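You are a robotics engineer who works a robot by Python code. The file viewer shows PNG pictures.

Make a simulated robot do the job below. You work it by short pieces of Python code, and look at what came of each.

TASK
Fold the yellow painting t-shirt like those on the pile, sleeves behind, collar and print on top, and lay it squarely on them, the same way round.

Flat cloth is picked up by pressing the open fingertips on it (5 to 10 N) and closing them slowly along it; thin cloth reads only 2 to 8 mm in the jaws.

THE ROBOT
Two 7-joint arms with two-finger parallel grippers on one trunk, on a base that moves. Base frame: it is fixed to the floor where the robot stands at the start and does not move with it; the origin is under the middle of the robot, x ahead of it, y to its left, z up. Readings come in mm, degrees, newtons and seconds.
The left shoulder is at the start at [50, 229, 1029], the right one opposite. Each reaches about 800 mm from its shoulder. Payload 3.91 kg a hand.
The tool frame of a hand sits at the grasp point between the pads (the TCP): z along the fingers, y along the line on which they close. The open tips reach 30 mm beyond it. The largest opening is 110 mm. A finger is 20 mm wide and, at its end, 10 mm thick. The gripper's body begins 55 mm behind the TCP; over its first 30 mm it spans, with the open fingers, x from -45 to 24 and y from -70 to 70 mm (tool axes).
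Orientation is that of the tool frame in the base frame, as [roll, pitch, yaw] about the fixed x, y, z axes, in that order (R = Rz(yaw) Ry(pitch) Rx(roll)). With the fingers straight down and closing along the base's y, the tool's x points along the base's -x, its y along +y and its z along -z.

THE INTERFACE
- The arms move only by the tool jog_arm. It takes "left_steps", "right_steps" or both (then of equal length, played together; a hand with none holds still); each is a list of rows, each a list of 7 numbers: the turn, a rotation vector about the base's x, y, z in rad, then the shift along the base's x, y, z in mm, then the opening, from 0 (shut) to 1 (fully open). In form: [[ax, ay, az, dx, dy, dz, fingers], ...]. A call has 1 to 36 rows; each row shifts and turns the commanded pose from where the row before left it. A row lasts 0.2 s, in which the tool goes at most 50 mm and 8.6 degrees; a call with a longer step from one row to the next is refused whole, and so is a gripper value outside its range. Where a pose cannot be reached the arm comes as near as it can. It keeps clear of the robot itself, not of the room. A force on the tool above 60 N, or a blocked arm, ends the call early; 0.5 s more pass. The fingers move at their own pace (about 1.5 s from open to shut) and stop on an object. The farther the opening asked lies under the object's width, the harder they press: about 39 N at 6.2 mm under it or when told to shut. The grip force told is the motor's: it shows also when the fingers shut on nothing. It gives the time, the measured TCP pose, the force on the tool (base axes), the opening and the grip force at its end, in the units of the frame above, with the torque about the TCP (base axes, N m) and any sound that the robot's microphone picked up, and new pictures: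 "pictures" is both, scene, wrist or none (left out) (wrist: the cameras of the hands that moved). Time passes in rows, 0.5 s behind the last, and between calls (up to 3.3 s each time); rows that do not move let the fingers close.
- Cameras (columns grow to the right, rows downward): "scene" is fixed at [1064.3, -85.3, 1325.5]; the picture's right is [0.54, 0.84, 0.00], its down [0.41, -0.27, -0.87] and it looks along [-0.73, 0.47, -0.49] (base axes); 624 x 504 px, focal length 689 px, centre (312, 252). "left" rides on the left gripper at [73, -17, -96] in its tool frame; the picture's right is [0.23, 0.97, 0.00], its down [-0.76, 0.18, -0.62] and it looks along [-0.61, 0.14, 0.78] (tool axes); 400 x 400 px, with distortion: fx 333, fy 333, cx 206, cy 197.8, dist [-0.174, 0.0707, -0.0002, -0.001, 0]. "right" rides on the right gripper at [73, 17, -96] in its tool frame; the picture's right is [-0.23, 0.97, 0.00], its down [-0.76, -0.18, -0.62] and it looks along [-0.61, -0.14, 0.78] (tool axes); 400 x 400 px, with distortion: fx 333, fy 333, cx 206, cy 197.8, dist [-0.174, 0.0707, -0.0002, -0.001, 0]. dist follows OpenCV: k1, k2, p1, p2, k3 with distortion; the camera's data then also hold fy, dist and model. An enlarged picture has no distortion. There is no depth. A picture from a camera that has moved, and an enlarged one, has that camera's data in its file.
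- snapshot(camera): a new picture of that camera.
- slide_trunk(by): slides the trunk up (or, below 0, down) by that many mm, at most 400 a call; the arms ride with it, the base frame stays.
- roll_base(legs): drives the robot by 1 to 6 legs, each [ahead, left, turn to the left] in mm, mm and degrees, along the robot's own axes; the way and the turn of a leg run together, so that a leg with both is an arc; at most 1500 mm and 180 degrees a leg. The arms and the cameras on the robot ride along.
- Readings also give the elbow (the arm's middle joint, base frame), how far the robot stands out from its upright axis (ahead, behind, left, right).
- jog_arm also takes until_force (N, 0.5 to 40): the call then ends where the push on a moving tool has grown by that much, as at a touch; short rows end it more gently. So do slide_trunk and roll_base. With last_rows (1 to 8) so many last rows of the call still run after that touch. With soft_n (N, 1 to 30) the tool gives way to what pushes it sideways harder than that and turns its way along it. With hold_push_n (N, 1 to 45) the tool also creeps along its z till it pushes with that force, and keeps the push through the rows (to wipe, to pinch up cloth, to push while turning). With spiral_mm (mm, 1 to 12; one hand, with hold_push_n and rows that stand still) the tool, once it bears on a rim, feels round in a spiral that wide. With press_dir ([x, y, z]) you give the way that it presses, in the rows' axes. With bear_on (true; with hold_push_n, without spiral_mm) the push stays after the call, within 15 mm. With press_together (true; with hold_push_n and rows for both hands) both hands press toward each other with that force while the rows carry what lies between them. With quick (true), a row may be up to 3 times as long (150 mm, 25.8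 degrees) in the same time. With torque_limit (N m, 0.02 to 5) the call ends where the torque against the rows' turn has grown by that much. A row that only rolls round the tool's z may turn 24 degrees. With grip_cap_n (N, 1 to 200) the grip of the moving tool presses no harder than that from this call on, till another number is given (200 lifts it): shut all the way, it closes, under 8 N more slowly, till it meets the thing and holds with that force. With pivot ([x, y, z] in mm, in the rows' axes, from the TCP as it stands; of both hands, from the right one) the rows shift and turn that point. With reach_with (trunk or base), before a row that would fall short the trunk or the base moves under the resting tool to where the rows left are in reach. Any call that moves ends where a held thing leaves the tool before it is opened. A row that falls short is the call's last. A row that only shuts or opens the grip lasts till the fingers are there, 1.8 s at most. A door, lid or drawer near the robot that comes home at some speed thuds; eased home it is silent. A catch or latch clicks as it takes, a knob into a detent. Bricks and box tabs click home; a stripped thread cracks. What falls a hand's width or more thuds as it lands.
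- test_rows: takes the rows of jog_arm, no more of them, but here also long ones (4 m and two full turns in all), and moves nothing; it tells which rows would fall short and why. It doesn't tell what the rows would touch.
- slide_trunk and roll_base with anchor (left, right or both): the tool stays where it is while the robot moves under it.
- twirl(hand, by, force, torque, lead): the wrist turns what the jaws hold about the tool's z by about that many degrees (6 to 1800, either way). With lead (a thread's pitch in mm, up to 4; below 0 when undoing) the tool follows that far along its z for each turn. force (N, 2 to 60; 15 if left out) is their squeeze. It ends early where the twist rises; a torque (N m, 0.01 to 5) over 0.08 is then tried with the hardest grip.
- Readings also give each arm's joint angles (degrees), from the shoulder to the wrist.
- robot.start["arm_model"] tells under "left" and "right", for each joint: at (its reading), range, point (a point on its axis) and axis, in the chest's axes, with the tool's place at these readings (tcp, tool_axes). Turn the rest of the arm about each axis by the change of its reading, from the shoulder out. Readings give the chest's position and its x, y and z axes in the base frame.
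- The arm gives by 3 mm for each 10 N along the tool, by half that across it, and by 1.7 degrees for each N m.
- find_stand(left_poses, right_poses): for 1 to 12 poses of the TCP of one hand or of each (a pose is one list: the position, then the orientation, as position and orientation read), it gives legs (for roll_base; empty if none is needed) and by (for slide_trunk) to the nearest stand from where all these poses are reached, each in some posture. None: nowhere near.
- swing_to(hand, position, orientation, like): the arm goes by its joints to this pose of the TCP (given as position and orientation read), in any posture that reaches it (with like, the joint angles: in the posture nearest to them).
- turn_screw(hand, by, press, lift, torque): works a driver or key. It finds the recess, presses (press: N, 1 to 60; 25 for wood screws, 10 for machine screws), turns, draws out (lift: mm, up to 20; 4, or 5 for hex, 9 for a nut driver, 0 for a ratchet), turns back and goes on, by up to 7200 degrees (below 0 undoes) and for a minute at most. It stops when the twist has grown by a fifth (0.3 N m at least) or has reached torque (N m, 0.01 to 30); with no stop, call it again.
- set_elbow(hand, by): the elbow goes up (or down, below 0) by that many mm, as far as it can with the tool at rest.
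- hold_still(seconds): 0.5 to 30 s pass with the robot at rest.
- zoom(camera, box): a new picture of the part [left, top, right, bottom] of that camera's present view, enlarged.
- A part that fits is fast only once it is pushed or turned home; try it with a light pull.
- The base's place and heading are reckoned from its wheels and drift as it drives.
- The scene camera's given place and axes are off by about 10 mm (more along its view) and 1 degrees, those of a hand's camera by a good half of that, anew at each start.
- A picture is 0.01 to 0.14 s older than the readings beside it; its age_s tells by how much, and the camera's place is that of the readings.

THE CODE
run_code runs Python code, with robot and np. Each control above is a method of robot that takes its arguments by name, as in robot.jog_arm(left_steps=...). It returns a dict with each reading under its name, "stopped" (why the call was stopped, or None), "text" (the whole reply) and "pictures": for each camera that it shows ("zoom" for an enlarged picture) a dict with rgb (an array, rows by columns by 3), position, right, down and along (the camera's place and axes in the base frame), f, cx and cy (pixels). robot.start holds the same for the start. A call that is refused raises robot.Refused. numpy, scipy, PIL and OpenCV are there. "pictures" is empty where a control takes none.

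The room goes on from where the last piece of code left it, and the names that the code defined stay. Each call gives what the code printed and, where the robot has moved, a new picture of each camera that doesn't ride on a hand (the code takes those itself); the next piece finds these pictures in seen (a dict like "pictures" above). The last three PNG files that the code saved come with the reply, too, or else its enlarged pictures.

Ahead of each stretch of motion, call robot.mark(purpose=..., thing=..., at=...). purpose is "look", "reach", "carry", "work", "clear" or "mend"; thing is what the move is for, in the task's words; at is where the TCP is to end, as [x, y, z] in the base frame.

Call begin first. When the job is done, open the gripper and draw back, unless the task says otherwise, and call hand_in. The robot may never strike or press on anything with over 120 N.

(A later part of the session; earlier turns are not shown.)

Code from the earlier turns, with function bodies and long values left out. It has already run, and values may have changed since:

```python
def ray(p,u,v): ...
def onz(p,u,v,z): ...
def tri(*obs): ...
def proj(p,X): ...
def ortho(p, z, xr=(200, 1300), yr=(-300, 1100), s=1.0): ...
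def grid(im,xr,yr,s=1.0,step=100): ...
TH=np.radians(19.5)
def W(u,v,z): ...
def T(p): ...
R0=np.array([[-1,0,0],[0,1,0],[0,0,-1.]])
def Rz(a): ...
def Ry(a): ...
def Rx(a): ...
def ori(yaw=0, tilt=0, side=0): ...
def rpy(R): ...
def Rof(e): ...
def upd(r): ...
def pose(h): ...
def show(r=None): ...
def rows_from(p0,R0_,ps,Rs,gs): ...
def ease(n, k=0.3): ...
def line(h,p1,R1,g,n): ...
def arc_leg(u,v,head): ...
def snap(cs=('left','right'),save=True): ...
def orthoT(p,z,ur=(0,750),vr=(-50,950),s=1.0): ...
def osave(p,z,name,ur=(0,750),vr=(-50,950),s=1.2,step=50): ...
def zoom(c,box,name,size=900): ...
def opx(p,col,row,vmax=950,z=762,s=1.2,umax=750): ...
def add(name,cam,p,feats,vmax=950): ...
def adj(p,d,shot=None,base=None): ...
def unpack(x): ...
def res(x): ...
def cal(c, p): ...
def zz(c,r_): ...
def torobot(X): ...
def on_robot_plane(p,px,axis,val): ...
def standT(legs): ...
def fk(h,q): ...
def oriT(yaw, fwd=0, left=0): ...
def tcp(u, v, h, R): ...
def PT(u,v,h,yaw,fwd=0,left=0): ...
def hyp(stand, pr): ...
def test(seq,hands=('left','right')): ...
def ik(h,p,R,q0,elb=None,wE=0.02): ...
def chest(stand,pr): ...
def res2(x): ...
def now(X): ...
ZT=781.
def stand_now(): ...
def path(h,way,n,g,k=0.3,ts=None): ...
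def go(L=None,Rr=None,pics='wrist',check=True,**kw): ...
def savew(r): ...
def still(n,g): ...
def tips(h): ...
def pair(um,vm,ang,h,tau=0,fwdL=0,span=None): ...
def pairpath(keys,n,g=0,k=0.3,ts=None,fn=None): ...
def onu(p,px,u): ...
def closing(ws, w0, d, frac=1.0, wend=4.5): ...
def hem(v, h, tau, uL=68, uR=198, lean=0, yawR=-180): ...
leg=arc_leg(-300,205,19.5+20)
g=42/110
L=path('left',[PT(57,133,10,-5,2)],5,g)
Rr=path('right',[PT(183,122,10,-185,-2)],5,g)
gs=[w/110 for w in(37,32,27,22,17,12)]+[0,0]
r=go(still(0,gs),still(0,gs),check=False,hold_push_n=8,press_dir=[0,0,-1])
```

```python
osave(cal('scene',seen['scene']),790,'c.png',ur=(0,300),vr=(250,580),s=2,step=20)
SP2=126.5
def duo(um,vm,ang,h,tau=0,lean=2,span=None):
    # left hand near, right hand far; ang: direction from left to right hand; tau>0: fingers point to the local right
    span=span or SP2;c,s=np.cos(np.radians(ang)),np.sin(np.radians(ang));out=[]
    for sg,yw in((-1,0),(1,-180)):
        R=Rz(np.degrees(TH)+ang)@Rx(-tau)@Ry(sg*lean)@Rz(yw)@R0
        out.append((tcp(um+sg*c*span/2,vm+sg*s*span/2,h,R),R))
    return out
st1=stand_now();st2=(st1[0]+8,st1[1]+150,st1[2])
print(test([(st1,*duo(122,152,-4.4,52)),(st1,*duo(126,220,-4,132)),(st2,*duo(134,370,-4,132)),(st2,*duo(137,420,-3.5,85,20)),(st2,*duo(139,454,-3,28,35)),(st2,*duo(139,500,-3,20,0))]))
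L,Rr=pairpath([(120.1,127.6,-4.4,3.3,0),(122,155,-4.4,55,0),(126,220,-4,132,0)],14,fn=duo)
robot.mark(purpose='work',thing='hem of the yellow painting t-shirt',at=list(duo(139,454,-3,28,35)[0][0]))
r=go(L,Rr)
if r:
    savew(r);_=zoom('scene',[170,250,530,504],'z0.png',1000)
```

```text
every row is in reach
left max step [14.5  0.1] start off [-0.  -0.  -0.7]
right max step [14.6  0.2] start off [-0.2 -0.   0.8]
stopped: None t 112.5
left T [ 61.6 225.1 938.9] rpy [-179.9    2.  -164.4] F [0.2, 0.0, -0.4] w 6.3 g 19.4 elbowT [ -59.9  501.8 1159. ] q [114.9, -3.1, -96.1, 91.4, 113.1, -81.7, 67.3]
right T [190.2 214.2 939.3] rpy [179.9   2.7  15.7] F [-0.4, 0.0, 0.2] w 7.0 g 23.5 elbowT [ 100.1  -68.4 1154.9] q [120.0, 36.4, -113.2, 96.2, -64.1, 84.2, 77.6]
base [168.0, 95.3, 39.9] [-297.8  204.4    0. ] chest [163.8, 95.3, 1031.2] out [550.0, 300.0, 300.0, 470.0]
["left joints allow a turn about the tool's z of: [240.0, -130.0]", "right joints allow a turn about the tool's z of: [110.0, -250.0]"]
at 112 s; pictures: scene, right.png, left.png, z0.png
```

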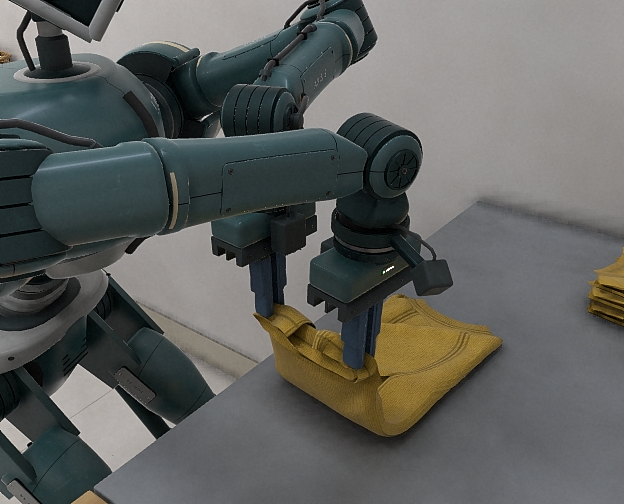

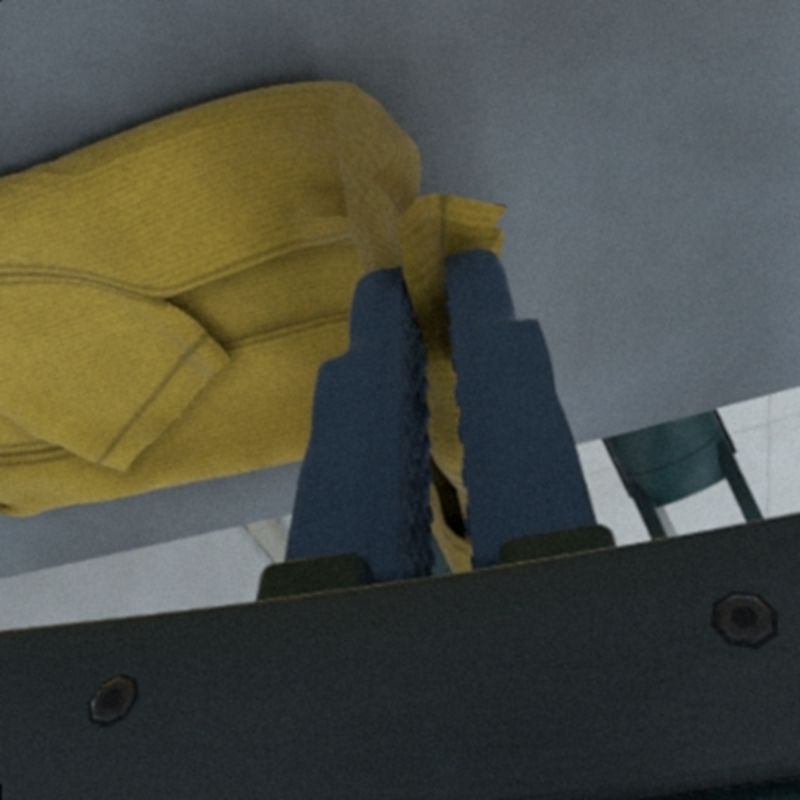

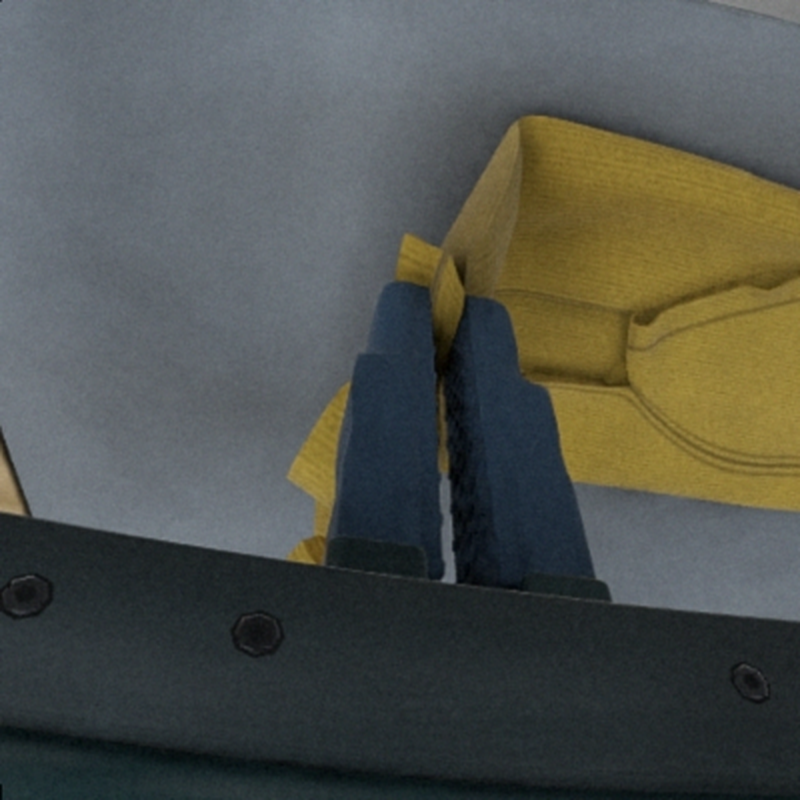

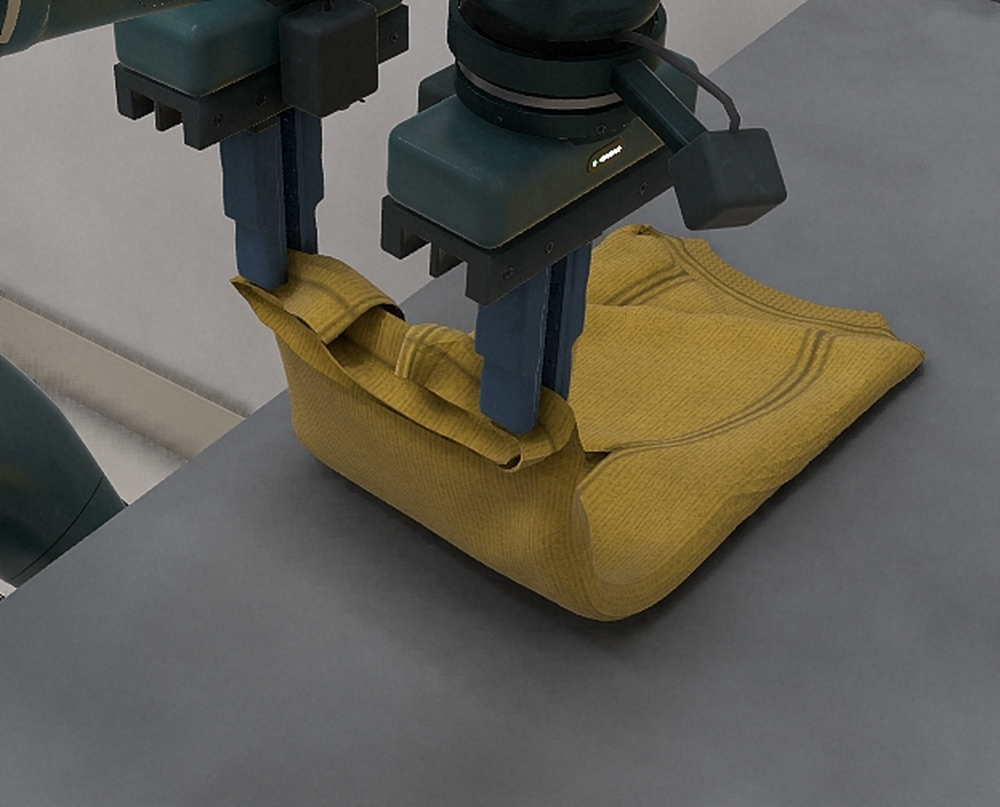

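```python
st=stand_now()
leg=arc_leg(st[0]+8,st[1]+140,19.5+st[2]);print(leg)
r=upd(robot.roll_base(legs=[leg]));show(r);print(tips('left'),tips('right'))
PK=snap(save=False)
osave(cal('left',PK['left']),790,'a.png',ur=(0,280),vr=(260,580),s=3,step=10)
osave(cal('right',PK['right']),790,'b.png',ur=(0,280),vr=(260,580),s=3,step=10)
_=zoom('scene',[270,230,530,440],'z0.png',1000)
```

```text
[56.298342540989275, 128.43090215029028, 0.0]
stopped: None t 114.3
left T [ 68.8 365.9 939.3] rpy [-179.9    2.  -164.4] F [0.0, -0.2, -0.5] w 6.3 g 19.1 elbowT [ -52.2  643.3 1159. ] q [114.9, -3.1, -96.1, 91.4, 113.1, -81.7, 67.3]
right T [197.8 355.1 939.5] rpy [179.9   2.7  15.7] F [-0.5, 0.3, 0.4] w 7.0 g 23.1 elbowT [ 107.3   72.4 1155.1] q [120.0, 36.4, -113.2, 96.2, -64.1, 84.2, 77.6]
base [122.9, 230.4, 40.1] [-295.3  346.9    0. ] chest [123.8, 230.7, 1031.5] out [550.0, 300.0, 300.0, 470.0]
[ 69.8 365.8 128.3] [196.4 355.2 128.5]
at 115 s; pictures: scene, a.png, b.png, z0.png
```

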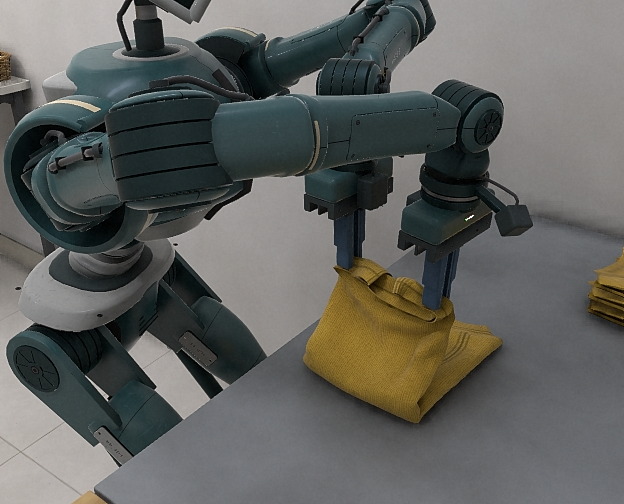

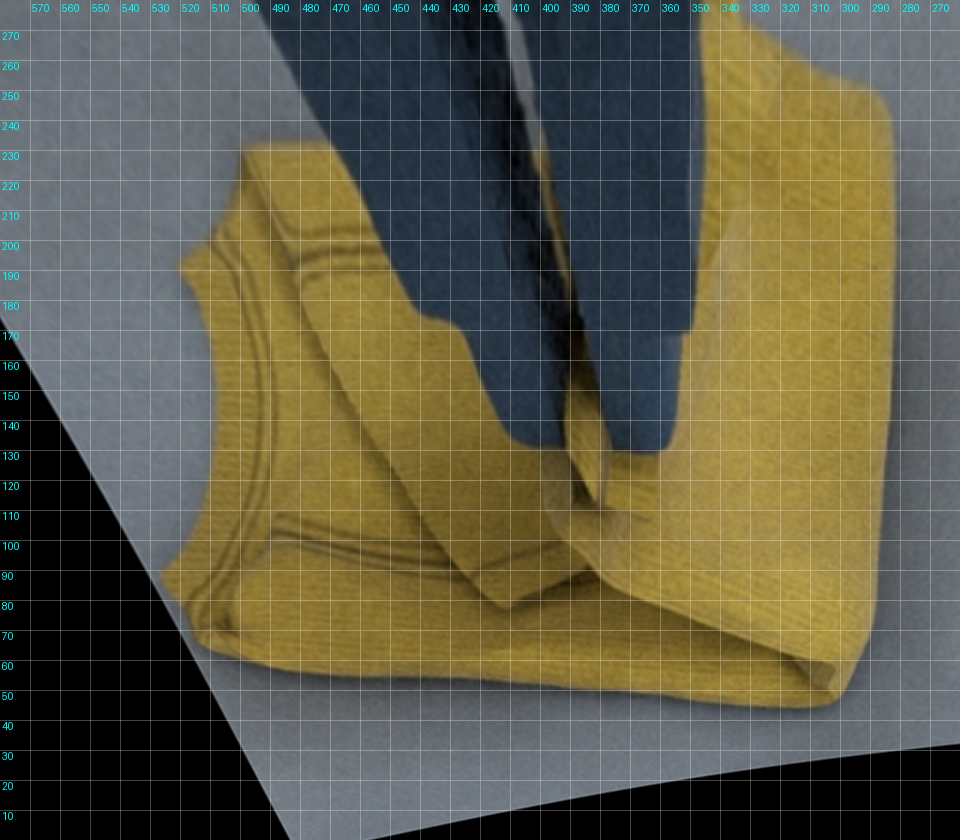

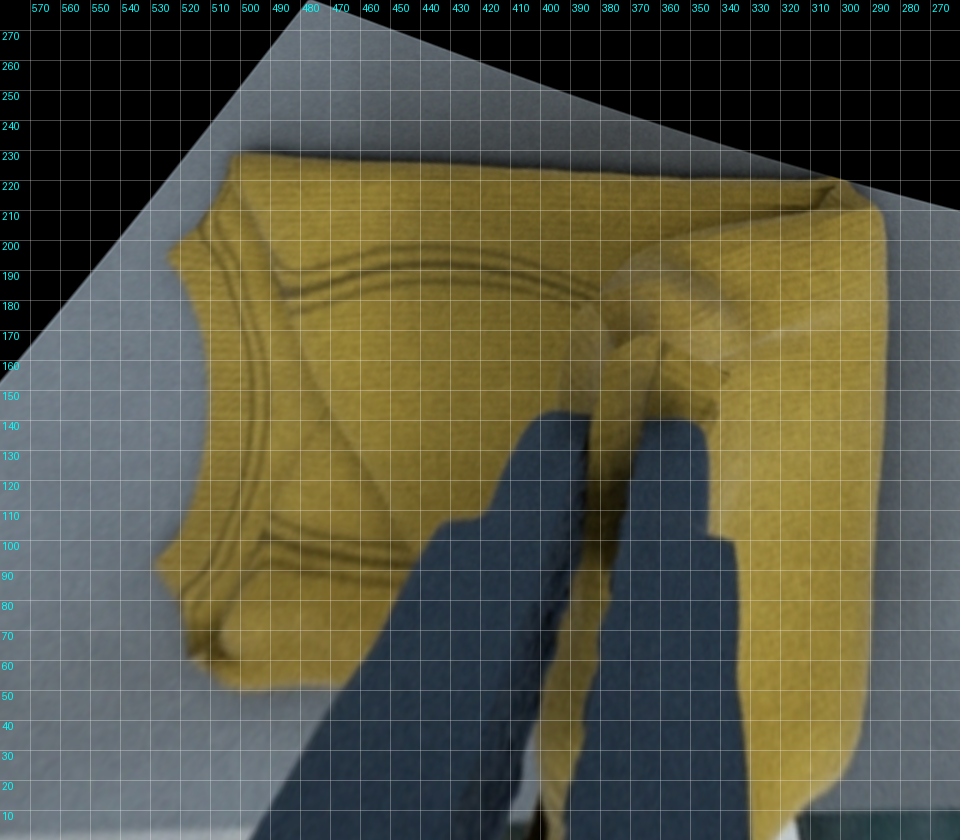

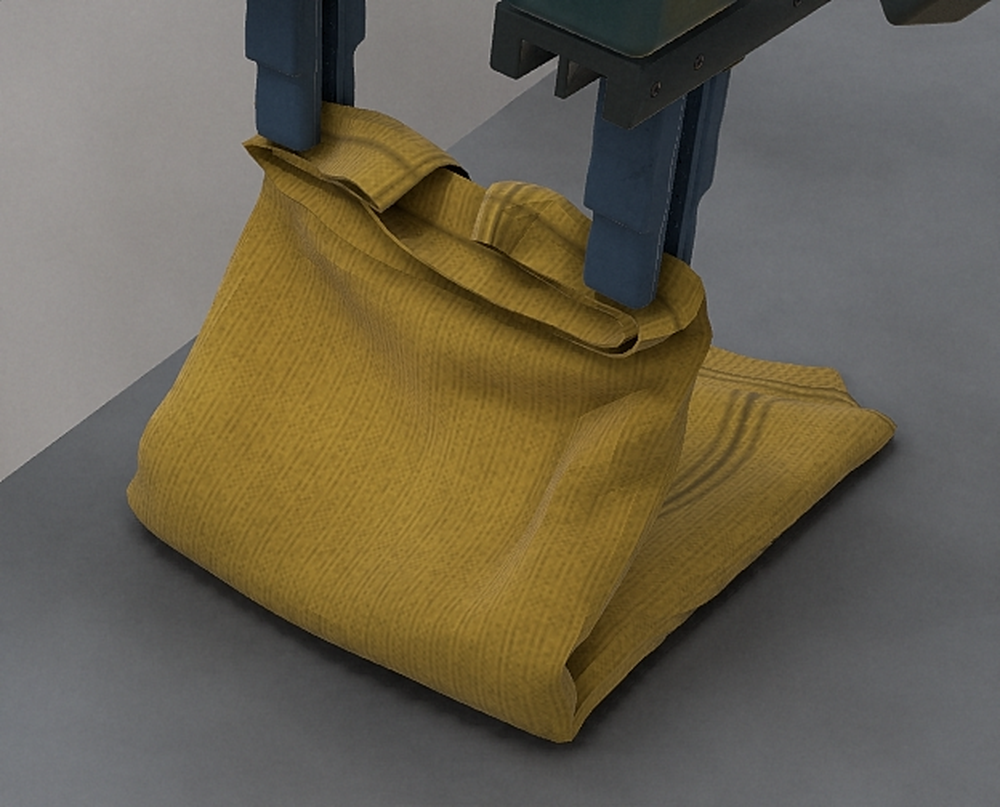

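```python
L,Rr=pairpath([(133.1,360.5,-4.8,128.4,0),(137,420,-3.8,88,16),(140,458,-3,27,32)],14,fn=duo)
r=go(L,Rr)
if r:
    PL=r['pictures'];savew(r);_=zoom('scene',[270,230,530,440],'z0.png',1000);print(tips('left'),tips('right'))
```

```text
left max step [14.5  2.9] start off [-0.2 -0.  -0.1]
right max step [14.6  2.9] start off [0.6 0.2 0.1]
stopped: None t 117.9
left T [ 77.  477.5 833. ] rpy [-148.3    1.7 -162.5] F [0.1, 0.1, -0.1] w 5.9 g 19.1 elbowT [-116.2  807.1 1030.9] q [90.2, 30.1, -97.1, 104.5, 109.5, -58.2, 44.2]
right T [204.6 470.4 833.2] rpy [148.2   1.5  15.4] F [-0.5, -0.5, 0.5] w 6.6 g 22.0 elbowT [  98.   305.7 1077.1] q [100.5, -6.6, -122.9, 50.3, -66.5, 102.9, 73.3]
base [122.8, 230.8, 40.2] [-295.2  347.3    0. ] chest [123.6, 231.4, 1032.2] out [620.0, 300.0, 430.0, 300.0]
["left joints allow a turn about the tool's z of: [220.0, -160.0]", "right joints allow a turn about the tool's z of: [100.0, -240.0]"]
[ 77.2 461.7  26.5] [202.9 454.6  26.7]
at 118 s; pictures: scene, right.png, left.png, z0.png
```

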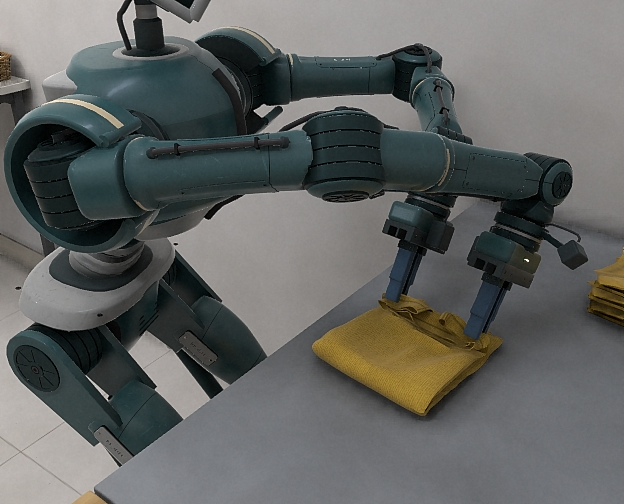

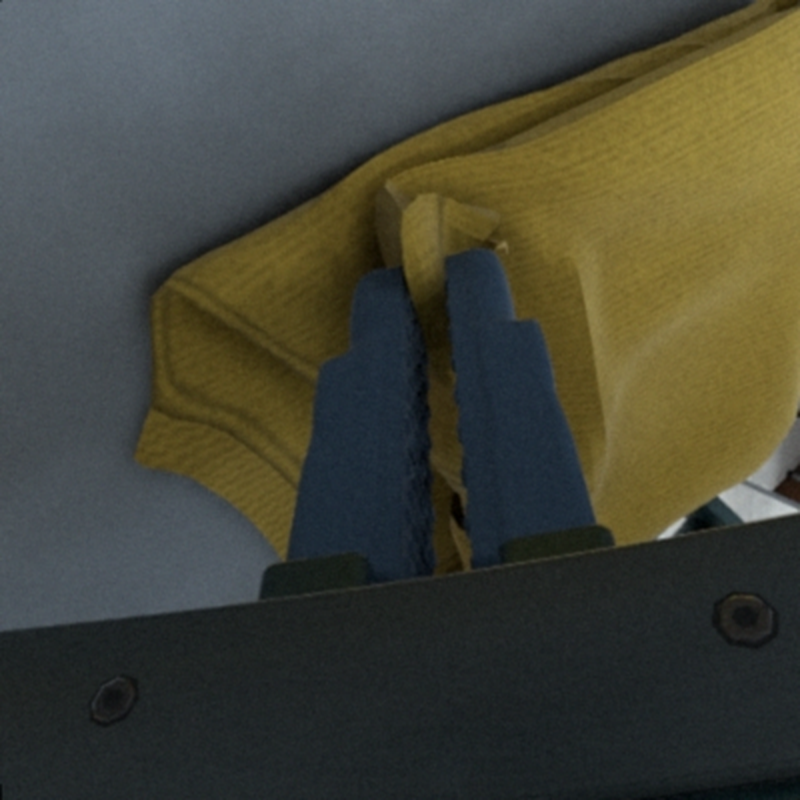

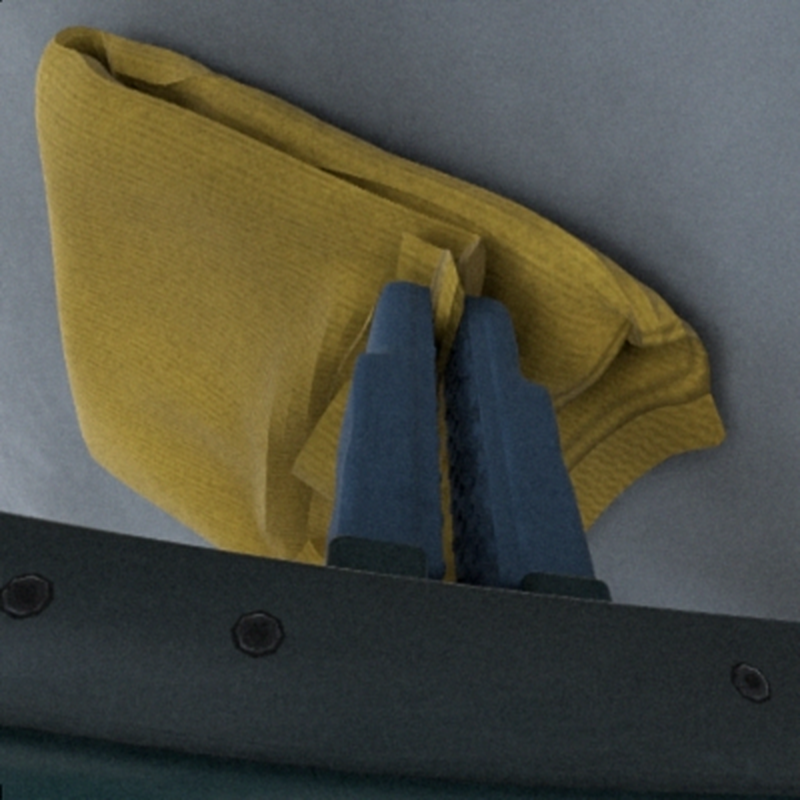

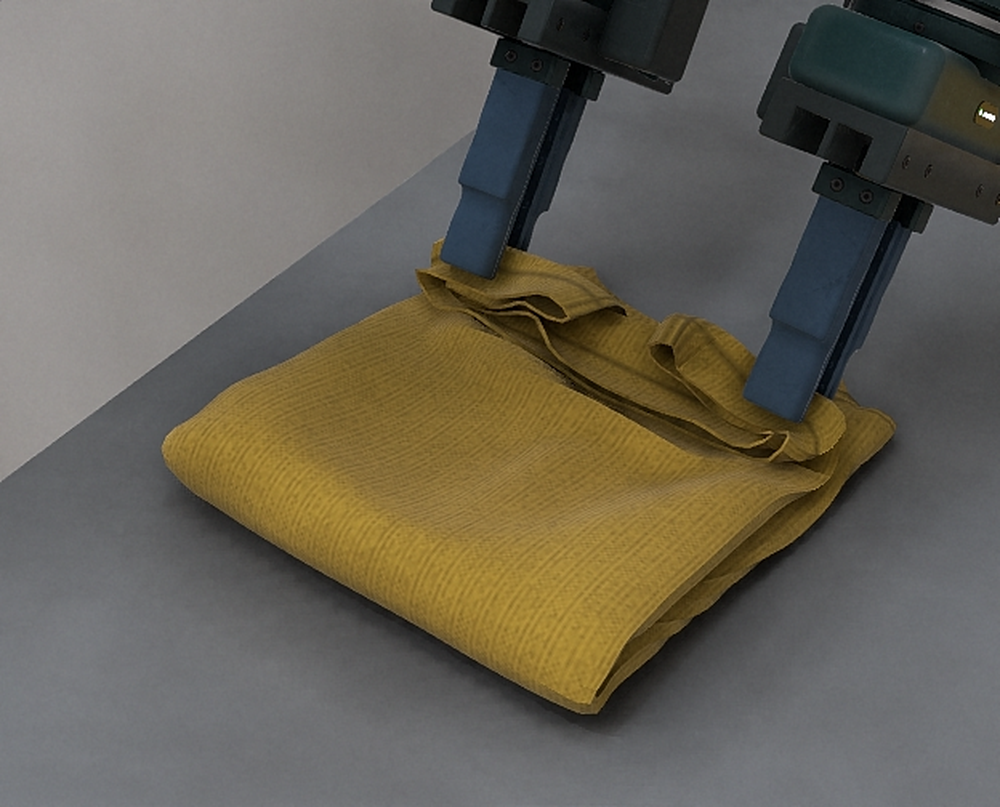

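```python
gs=[w/110 for w in(14,22,30,40,50,60,70,74,74,74)]
L,Rr=pairpath([(140,458,-3,26.6,32),(140,461,-3,36,22),(140,459,-3,50,0)],10,g=gs,fn=duo,ts=[0,1,2.5])
robot.mark(purpose='clear',thing='hem of the yellow painting t-shirt',at=list(duo(140,459,-3,50,0)[0][0]))
r=go(L,Rr)
if r:
    PM=r['pictures'];savew(r);ZM=zoom('scene',[290,250,530,440],'z0.png',1000);print(tips('left'),tips('right'))
```

```text
left max step [4.5 4.9] start off [ 0.3  0.4 -0. ]
right max step [4.5 4.9] start off [-0.3 -0.3  0.2]
stopped: None t 120.4
left T [ 75.2 462.9 861.4] rpy [-179.7    1.9 -163.2] F [-0.2, 0.4, -0.6] w 74.5 g 0.0 elbowT [ -66.9  724.9 1115.9] q [106.8, 11.8, -104.1, 102.3, 102.6, -75.4, 64.0]
right T [204.9 456.8 861.3] rpy [179.7   2.2  16.8] F [-0.8, 0.0, 0.3] w 73.8 g 0.1 elbowT [ 130.9  175.3 1116.2] q [107.9, 18.5, -113.2, 81.5, -67.9, 76.8, 79.8]
base [122.8, 230.8, 40.2] [-295.2  347.3    0. ] chest [123.3, 231.4, 1031.6] out [600.0, 300.0, 330.0, 380.0]
["left joints allow a turn about the tool's z of: [230.0, -140.0]", "right joints allow a turn about the tool's z of: [110.0, -250.0]"]
[ 76.2 462.7  50.4] [203.8 456.7  50.3]
at 120 s; pictures: scene, right.png, left.png, z0.png
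```

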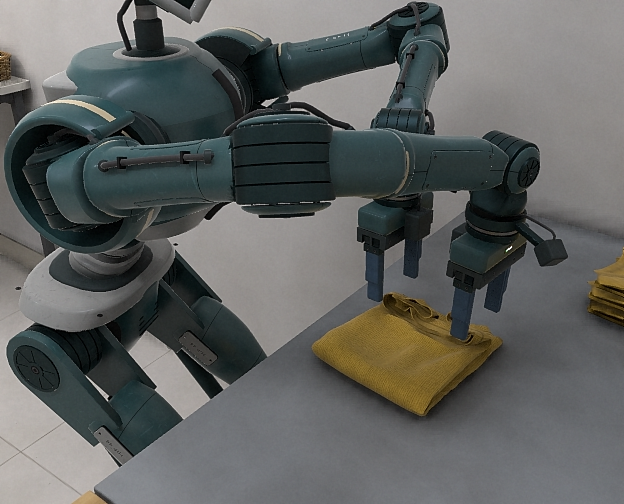

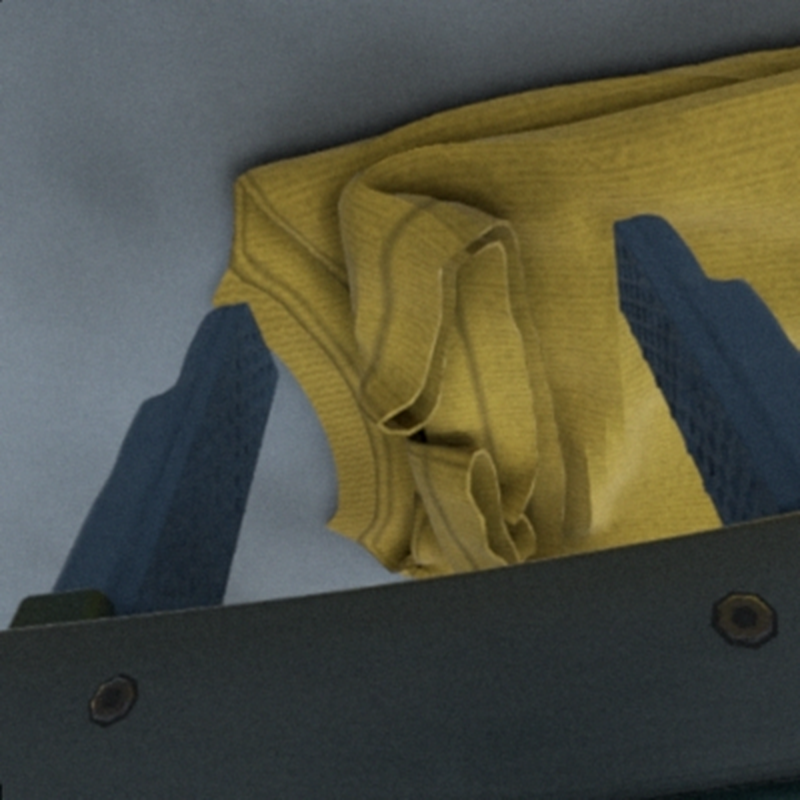

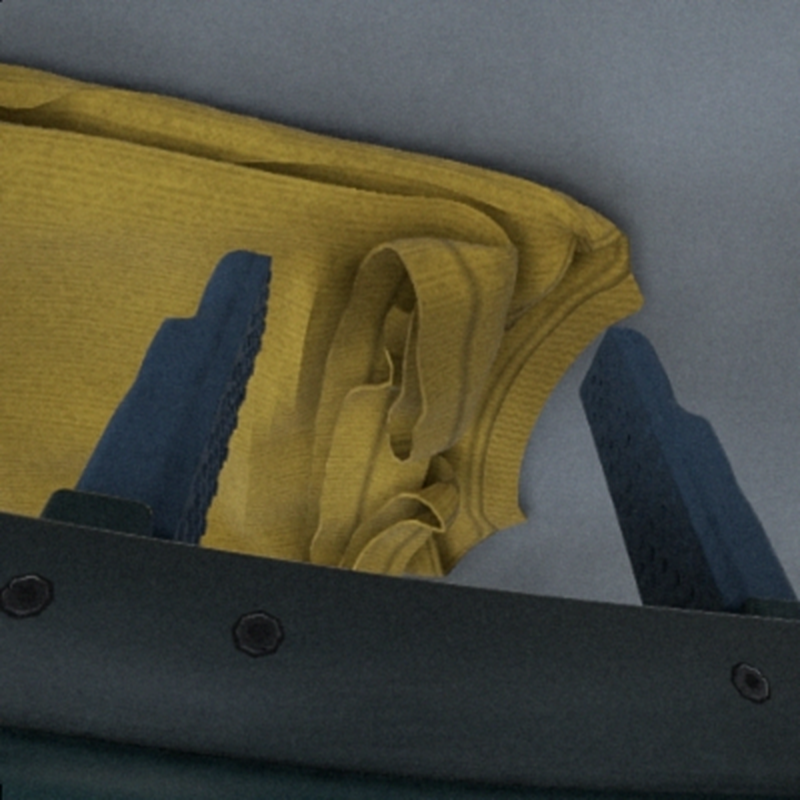

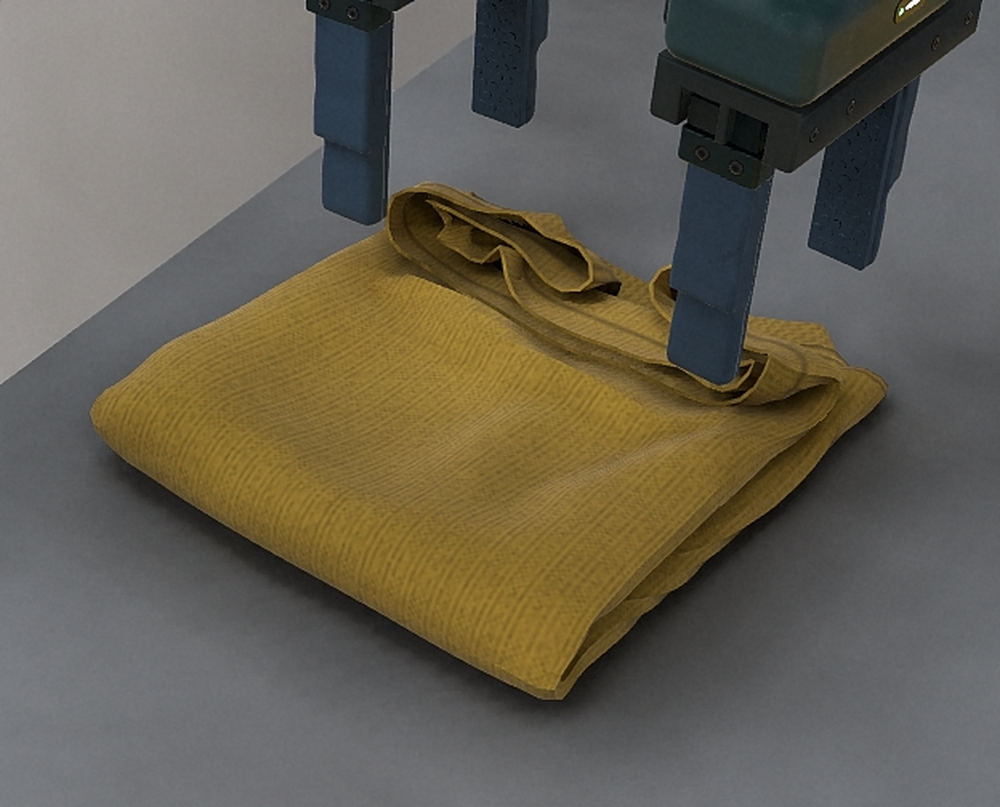

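```python
a=cal('left',PM['left']);b=cal('right',PM['right']);c=cal('scene',ZM);k=624/1000
for nm,pa,pb in [('L flap tail end',(403,459),(482,451)),('R flap tail end',(441,527),(383,427)),('collar near',(643,308),(331,527)),('collar far',(525,521),(214,300)),('body tail kink',(390,383),(519,516))]:
    x,e=tri((a,pa[0]/2,pa[1]/2),(b,pb[0]/2,pb[1]/2));print(nm,T(x)-[0,0,ZT],e)
for nm,p,pa,pc in [('L flap tail end',a,(403,459),(587,289)),('near tail corner',a,(388,243),(394,200)),('far tail corner',b,(507,226),(758,385)),('far shoulder',b,(238,178),(886,385))]:
    x,e=tri((p,pa[0]/2,pa[1]/2),(c,pc[0]*k,pc[1]*k));print(nm,T(x)-[0,0,ZT],e)
osave(a,805,'a.png',ur=(20,260),vr=(340,560),s=3.5,step=10);osave(b,805,'b.png',ur=(20,260),vr=(340,560),s=3.5,step=10)
_=zoom('scene',[420,300,510,400],'z0.png',900)
```

```text
L flap tail end [138.2 463.1  31.7] [1.8, 1.8]
R flap tail end [161.5 482.6  37.9] [1.1, 1.1]
collar near [ 87.7 530.1   4.5] [0.3, 0.3]
collar far [193.8 524.8   3.6] [1.1, 1.1]
body tail kink [108.1 456.1  33.4] [0.1, 0.1]
L flap tail end [140.7 463.1  25.9] [3.5, 3.5]
near tail corner [ 67.3 450.7  35.1] [2.3, 2.3]
far tail corner [207.8 440.4  29.5] [2.8, 2.8]
far shoulder [225.3 505.4  -1.9] [1.5, 1.5]
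at 120 s; pictures: a.png, b.png, z0.png
```

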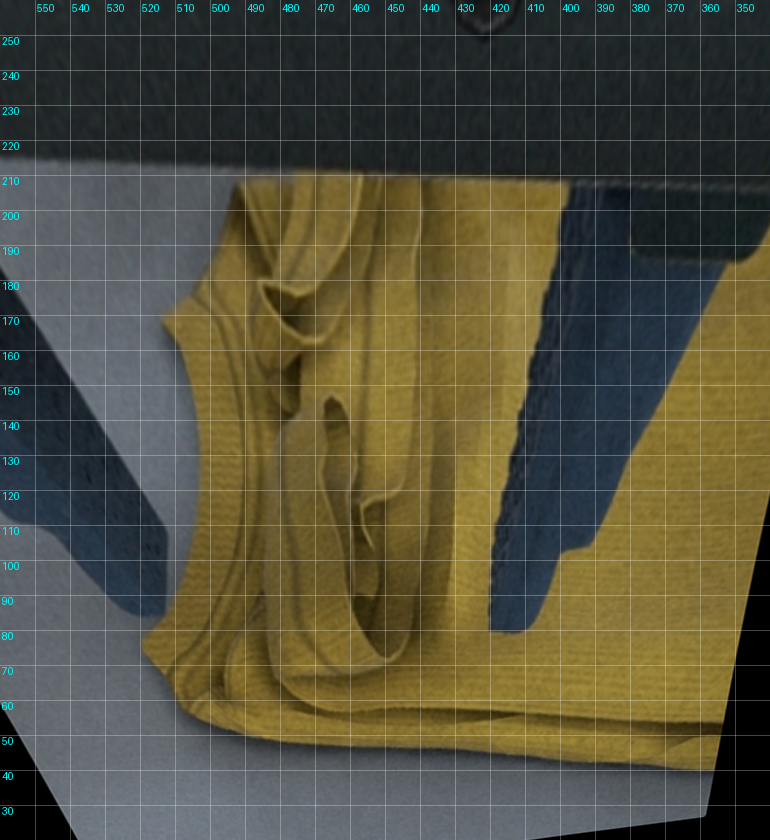

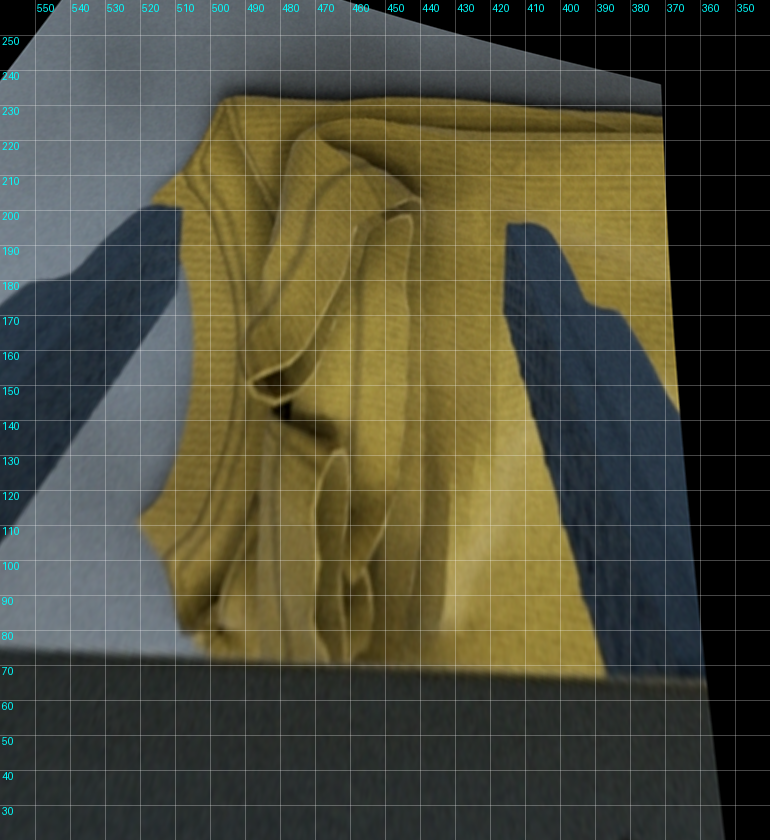

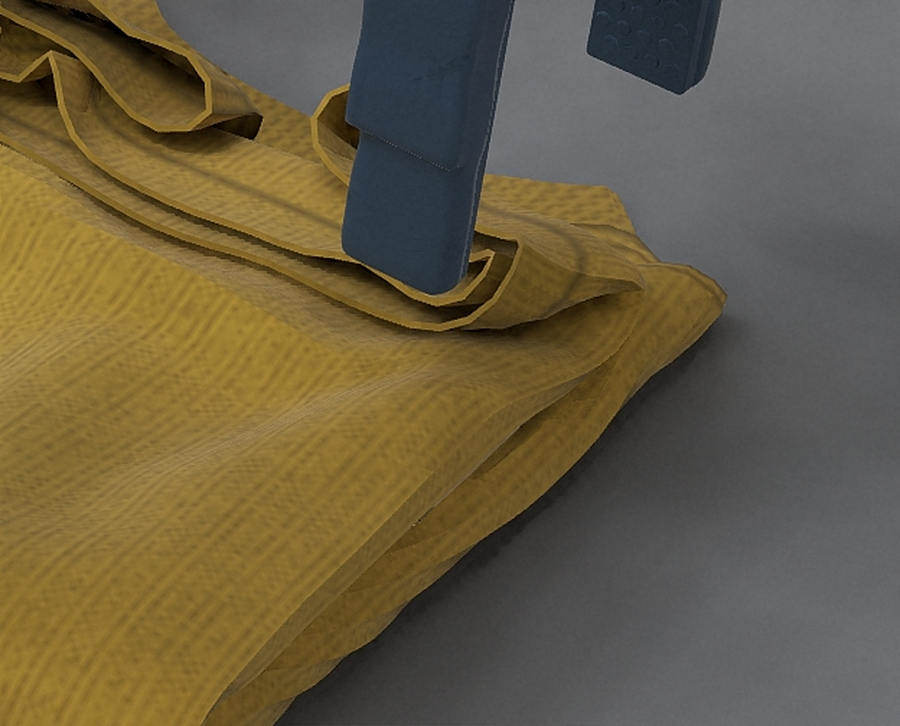

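```python
def scoop(v,h,tau,w=74):  # key for duo() from the rear pad's tip
    t=np.radians(-tau);return (140+(v-459)*0.05,v+w/2*np.cos(t),-3,h+w/2*np.sin(t),tau)
keys=[(140,459.7,-2.8,50.3,0),scoop(426,28,-16),scoop(435,22.5,-20),scoop(447,23,-20),scoop(461,30,-20),scoop(478,35,-16),scoop(495,29,-8),scoop(507,23,0),scoop(508,50,0)]
L,Rr=pairpath(keys,30,g=74/110,fn=duo,k=0.12,ts=[0,2.2,3.1,4,5,6,7,8,9.5])
robot.mark(purpose='mend',thing='turned-back hem of the yellow painting t-shirt',at=list(duo(*keys[-2])[0][0]))
r=go(L,Rr)
if r:
    PN=r['pictures'];savew(r);ZN=zoom('scene',[290,250,530,440],'z0.png',1000);print(tips('left'),tips('right'))
```

```text
left max step [9.1 3.6] start off [-0.5 -0.1  0.1]
right max step [9.1 3.6] start off [0.6 0.5 0. ]
stopped: None t 126.7
left T [ 78.2 547.8 860.8] rpy [-179.9    2.2 -163.8] F [0.1, 0.2, -0.2] w 74.5 g 0.1 elbowT [-107.8  780.8 1116.9] q [108.4, 24.5, -107.9, 105.6, 102.1, -74.8, 53.3]
right T [206.2 540.7 860.5] rpy [-179.6    1.9   16.5] F [-0.4, 0.3, 0.0] w 73.8 g 0.1 elbowT [ 115.8  258.2 1099. ] q [103.8, 3.2, -111.1, 62.0, -65.9, 79.3, 77.3]
base [122.8, 230.8, 40.2] [-295.2  347.3    0. ] chest [123.3, 231.4, 1031.6] out [630.0, 300.0, 400.0, 300.0]
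["left joints allow a turn about the tool's z of: [220.0, -120.0]", "right joints allow a turn about the tool's z of: [100.0, -250.0]"]
[ 79.4 547.7  49.8] [205.2 540.9  49.5]
at 127 s; pictures: scene, right.png, left.png, z0.png
```

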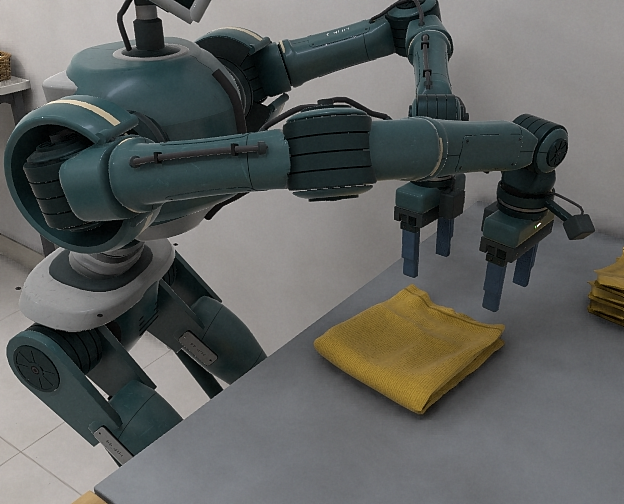

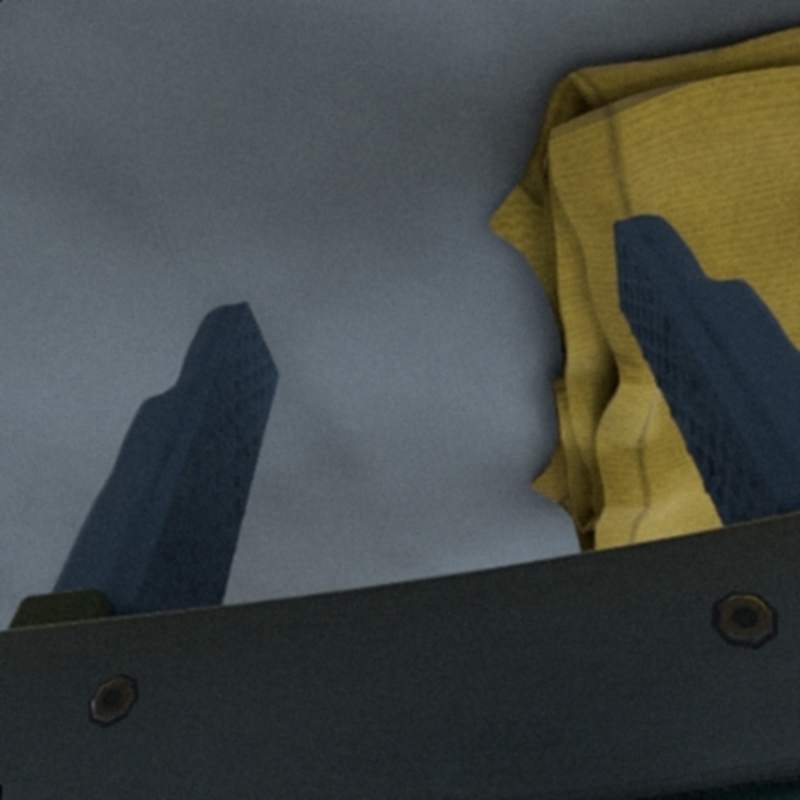

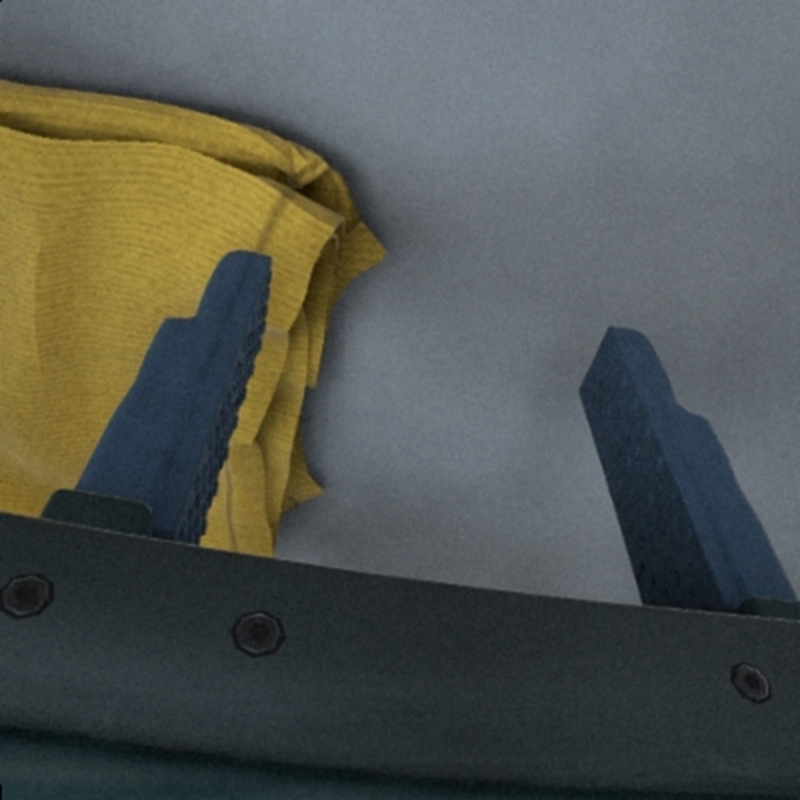

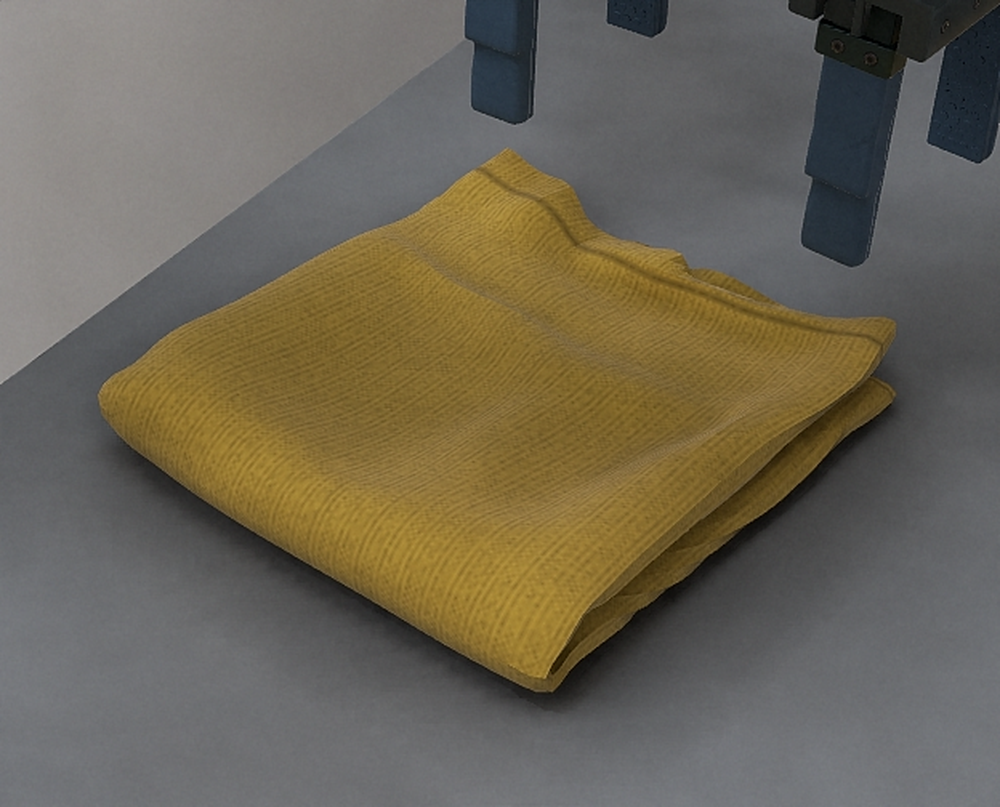

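```python
osave(cal('scene',ZN),795,'c.png',ur=(0,280),vr=(260,580),s=3,step=20)
for st in [(-150,330,-25),(-160,330,-25),(-170,330,-25),(-215,330,-25)]:
    park=PT(380,90,150,-225)
    seq=[(st,PT(250,210,110,-25),PT(339,110,110,-228)),(st,PT(133,312,70,-3),park),(st,PT(133,312,3,-3,0,3),park),(st,PT(140,400,130,-3),park),(st,PT(160,500,260,-20),park),(st,PT(230,650,290,-70),park),(st,PT(255,728,255,-95),PT(380,300,300,-270)),(st,PT(380,720,170,-95,0),PT(380,300,300,-270)),(st,PT(492,711,75,-95,-10),PT(380,300,300,-270))]
    print(st,test(seq))
```

```text
(-150, 330, -25) left hand would fall short: row 4, 5, 6, 7, 8, 9 (row 4: joint 4 at its end (1 is at the shoulder); short by 88.0 mm and 1.0 degrees; another posture of the arm reaches the last pose; with reach_with the robot looks for a place from which the rows are in reach)
right hand would fall short: row 7, 8, 9 (row 7: joint 2 at its end (1 is at the shoulder); short by 162.0 mm and 28.0 degrees; no clear posture reaches the last pose from here; it does with the base 0.0 mm ahead and 200.0 to the left; with reach_with the robot looks for a place from which the rows are in reach)
(-160, 330, -25) left hand would fall short: row 4, 5, 6, 7, 8, 9 (row 4: joint 4 at its end (1 is at the shoulder); short by 67.0 mm and 2.0 degrees; another posture of the arm reaches the last pose; with reach_with the robot looks for a place from which the rows are in reach)
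right hand would fall short: row 7, 8, 9 (row 7: joint 2 at its end (1 is at the shoulder); short by 204.0 mm and 36.0 degrees; no clear posture reaches the last pose from here; it does with the base 0.0 mm ahead and 200.0 to the left and the trunk moved by 150.0; with reach_with the robot looks for a place from which the rows are in reach)
(-170, 330, -25) left hand would fall short: row 6, 7, 8, 9 (row 6: joint 1, 6 at its end (1 is at the shoulder); short by 157.0 mm and 47.0 degrees; another posture of the arm reaches the last pose; with reach_with the robot looks for a place from which the rows are in reach)
right hand would fall short: row 2, 3, 4, 5, 6, 7, 8, 9 (row 2: joint 2, 4 at its end (1 is at the shoulder); short by 4.0 mm and 0.0 degrees; no clear posture reaches the last pose from here; it does with the base 0.0 mm ahead and 200.0 to the left and the trunk moved by 150.0; with reach_with the robot looks for a place from which the rows are in reach)
(-215, 330, -25) left hand would fall short: row 6, 7, 8, 9 (row 6: joint 1, 6 at its end (1 is at the shoulder); short by 148.0 mm and 44.0 degrees; no clear posture reaches the last pose from here; it does with the base 100.0 mm ahead and 0.0 to the left; it does with the tool turned by [29.0, 8.0, -3.0] degrees about the base axes; with reach_with the robot looks for a place from which the rows are in reach)
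right hand would fall short: row 2, 3, 4, 5, 6, 7, 8, 9 (row 2: joint 2 at its end (1 is at the shoulder); short by 61.0 mm and 3.0 degrees; no clear posture reaches the last pose from here; it does with the base 141.0 mm ahead and 141.0 to the left; with reach_with the robot looks for a place from which the rows are in reach)
at 127 s; pictures: scene, c.png
```

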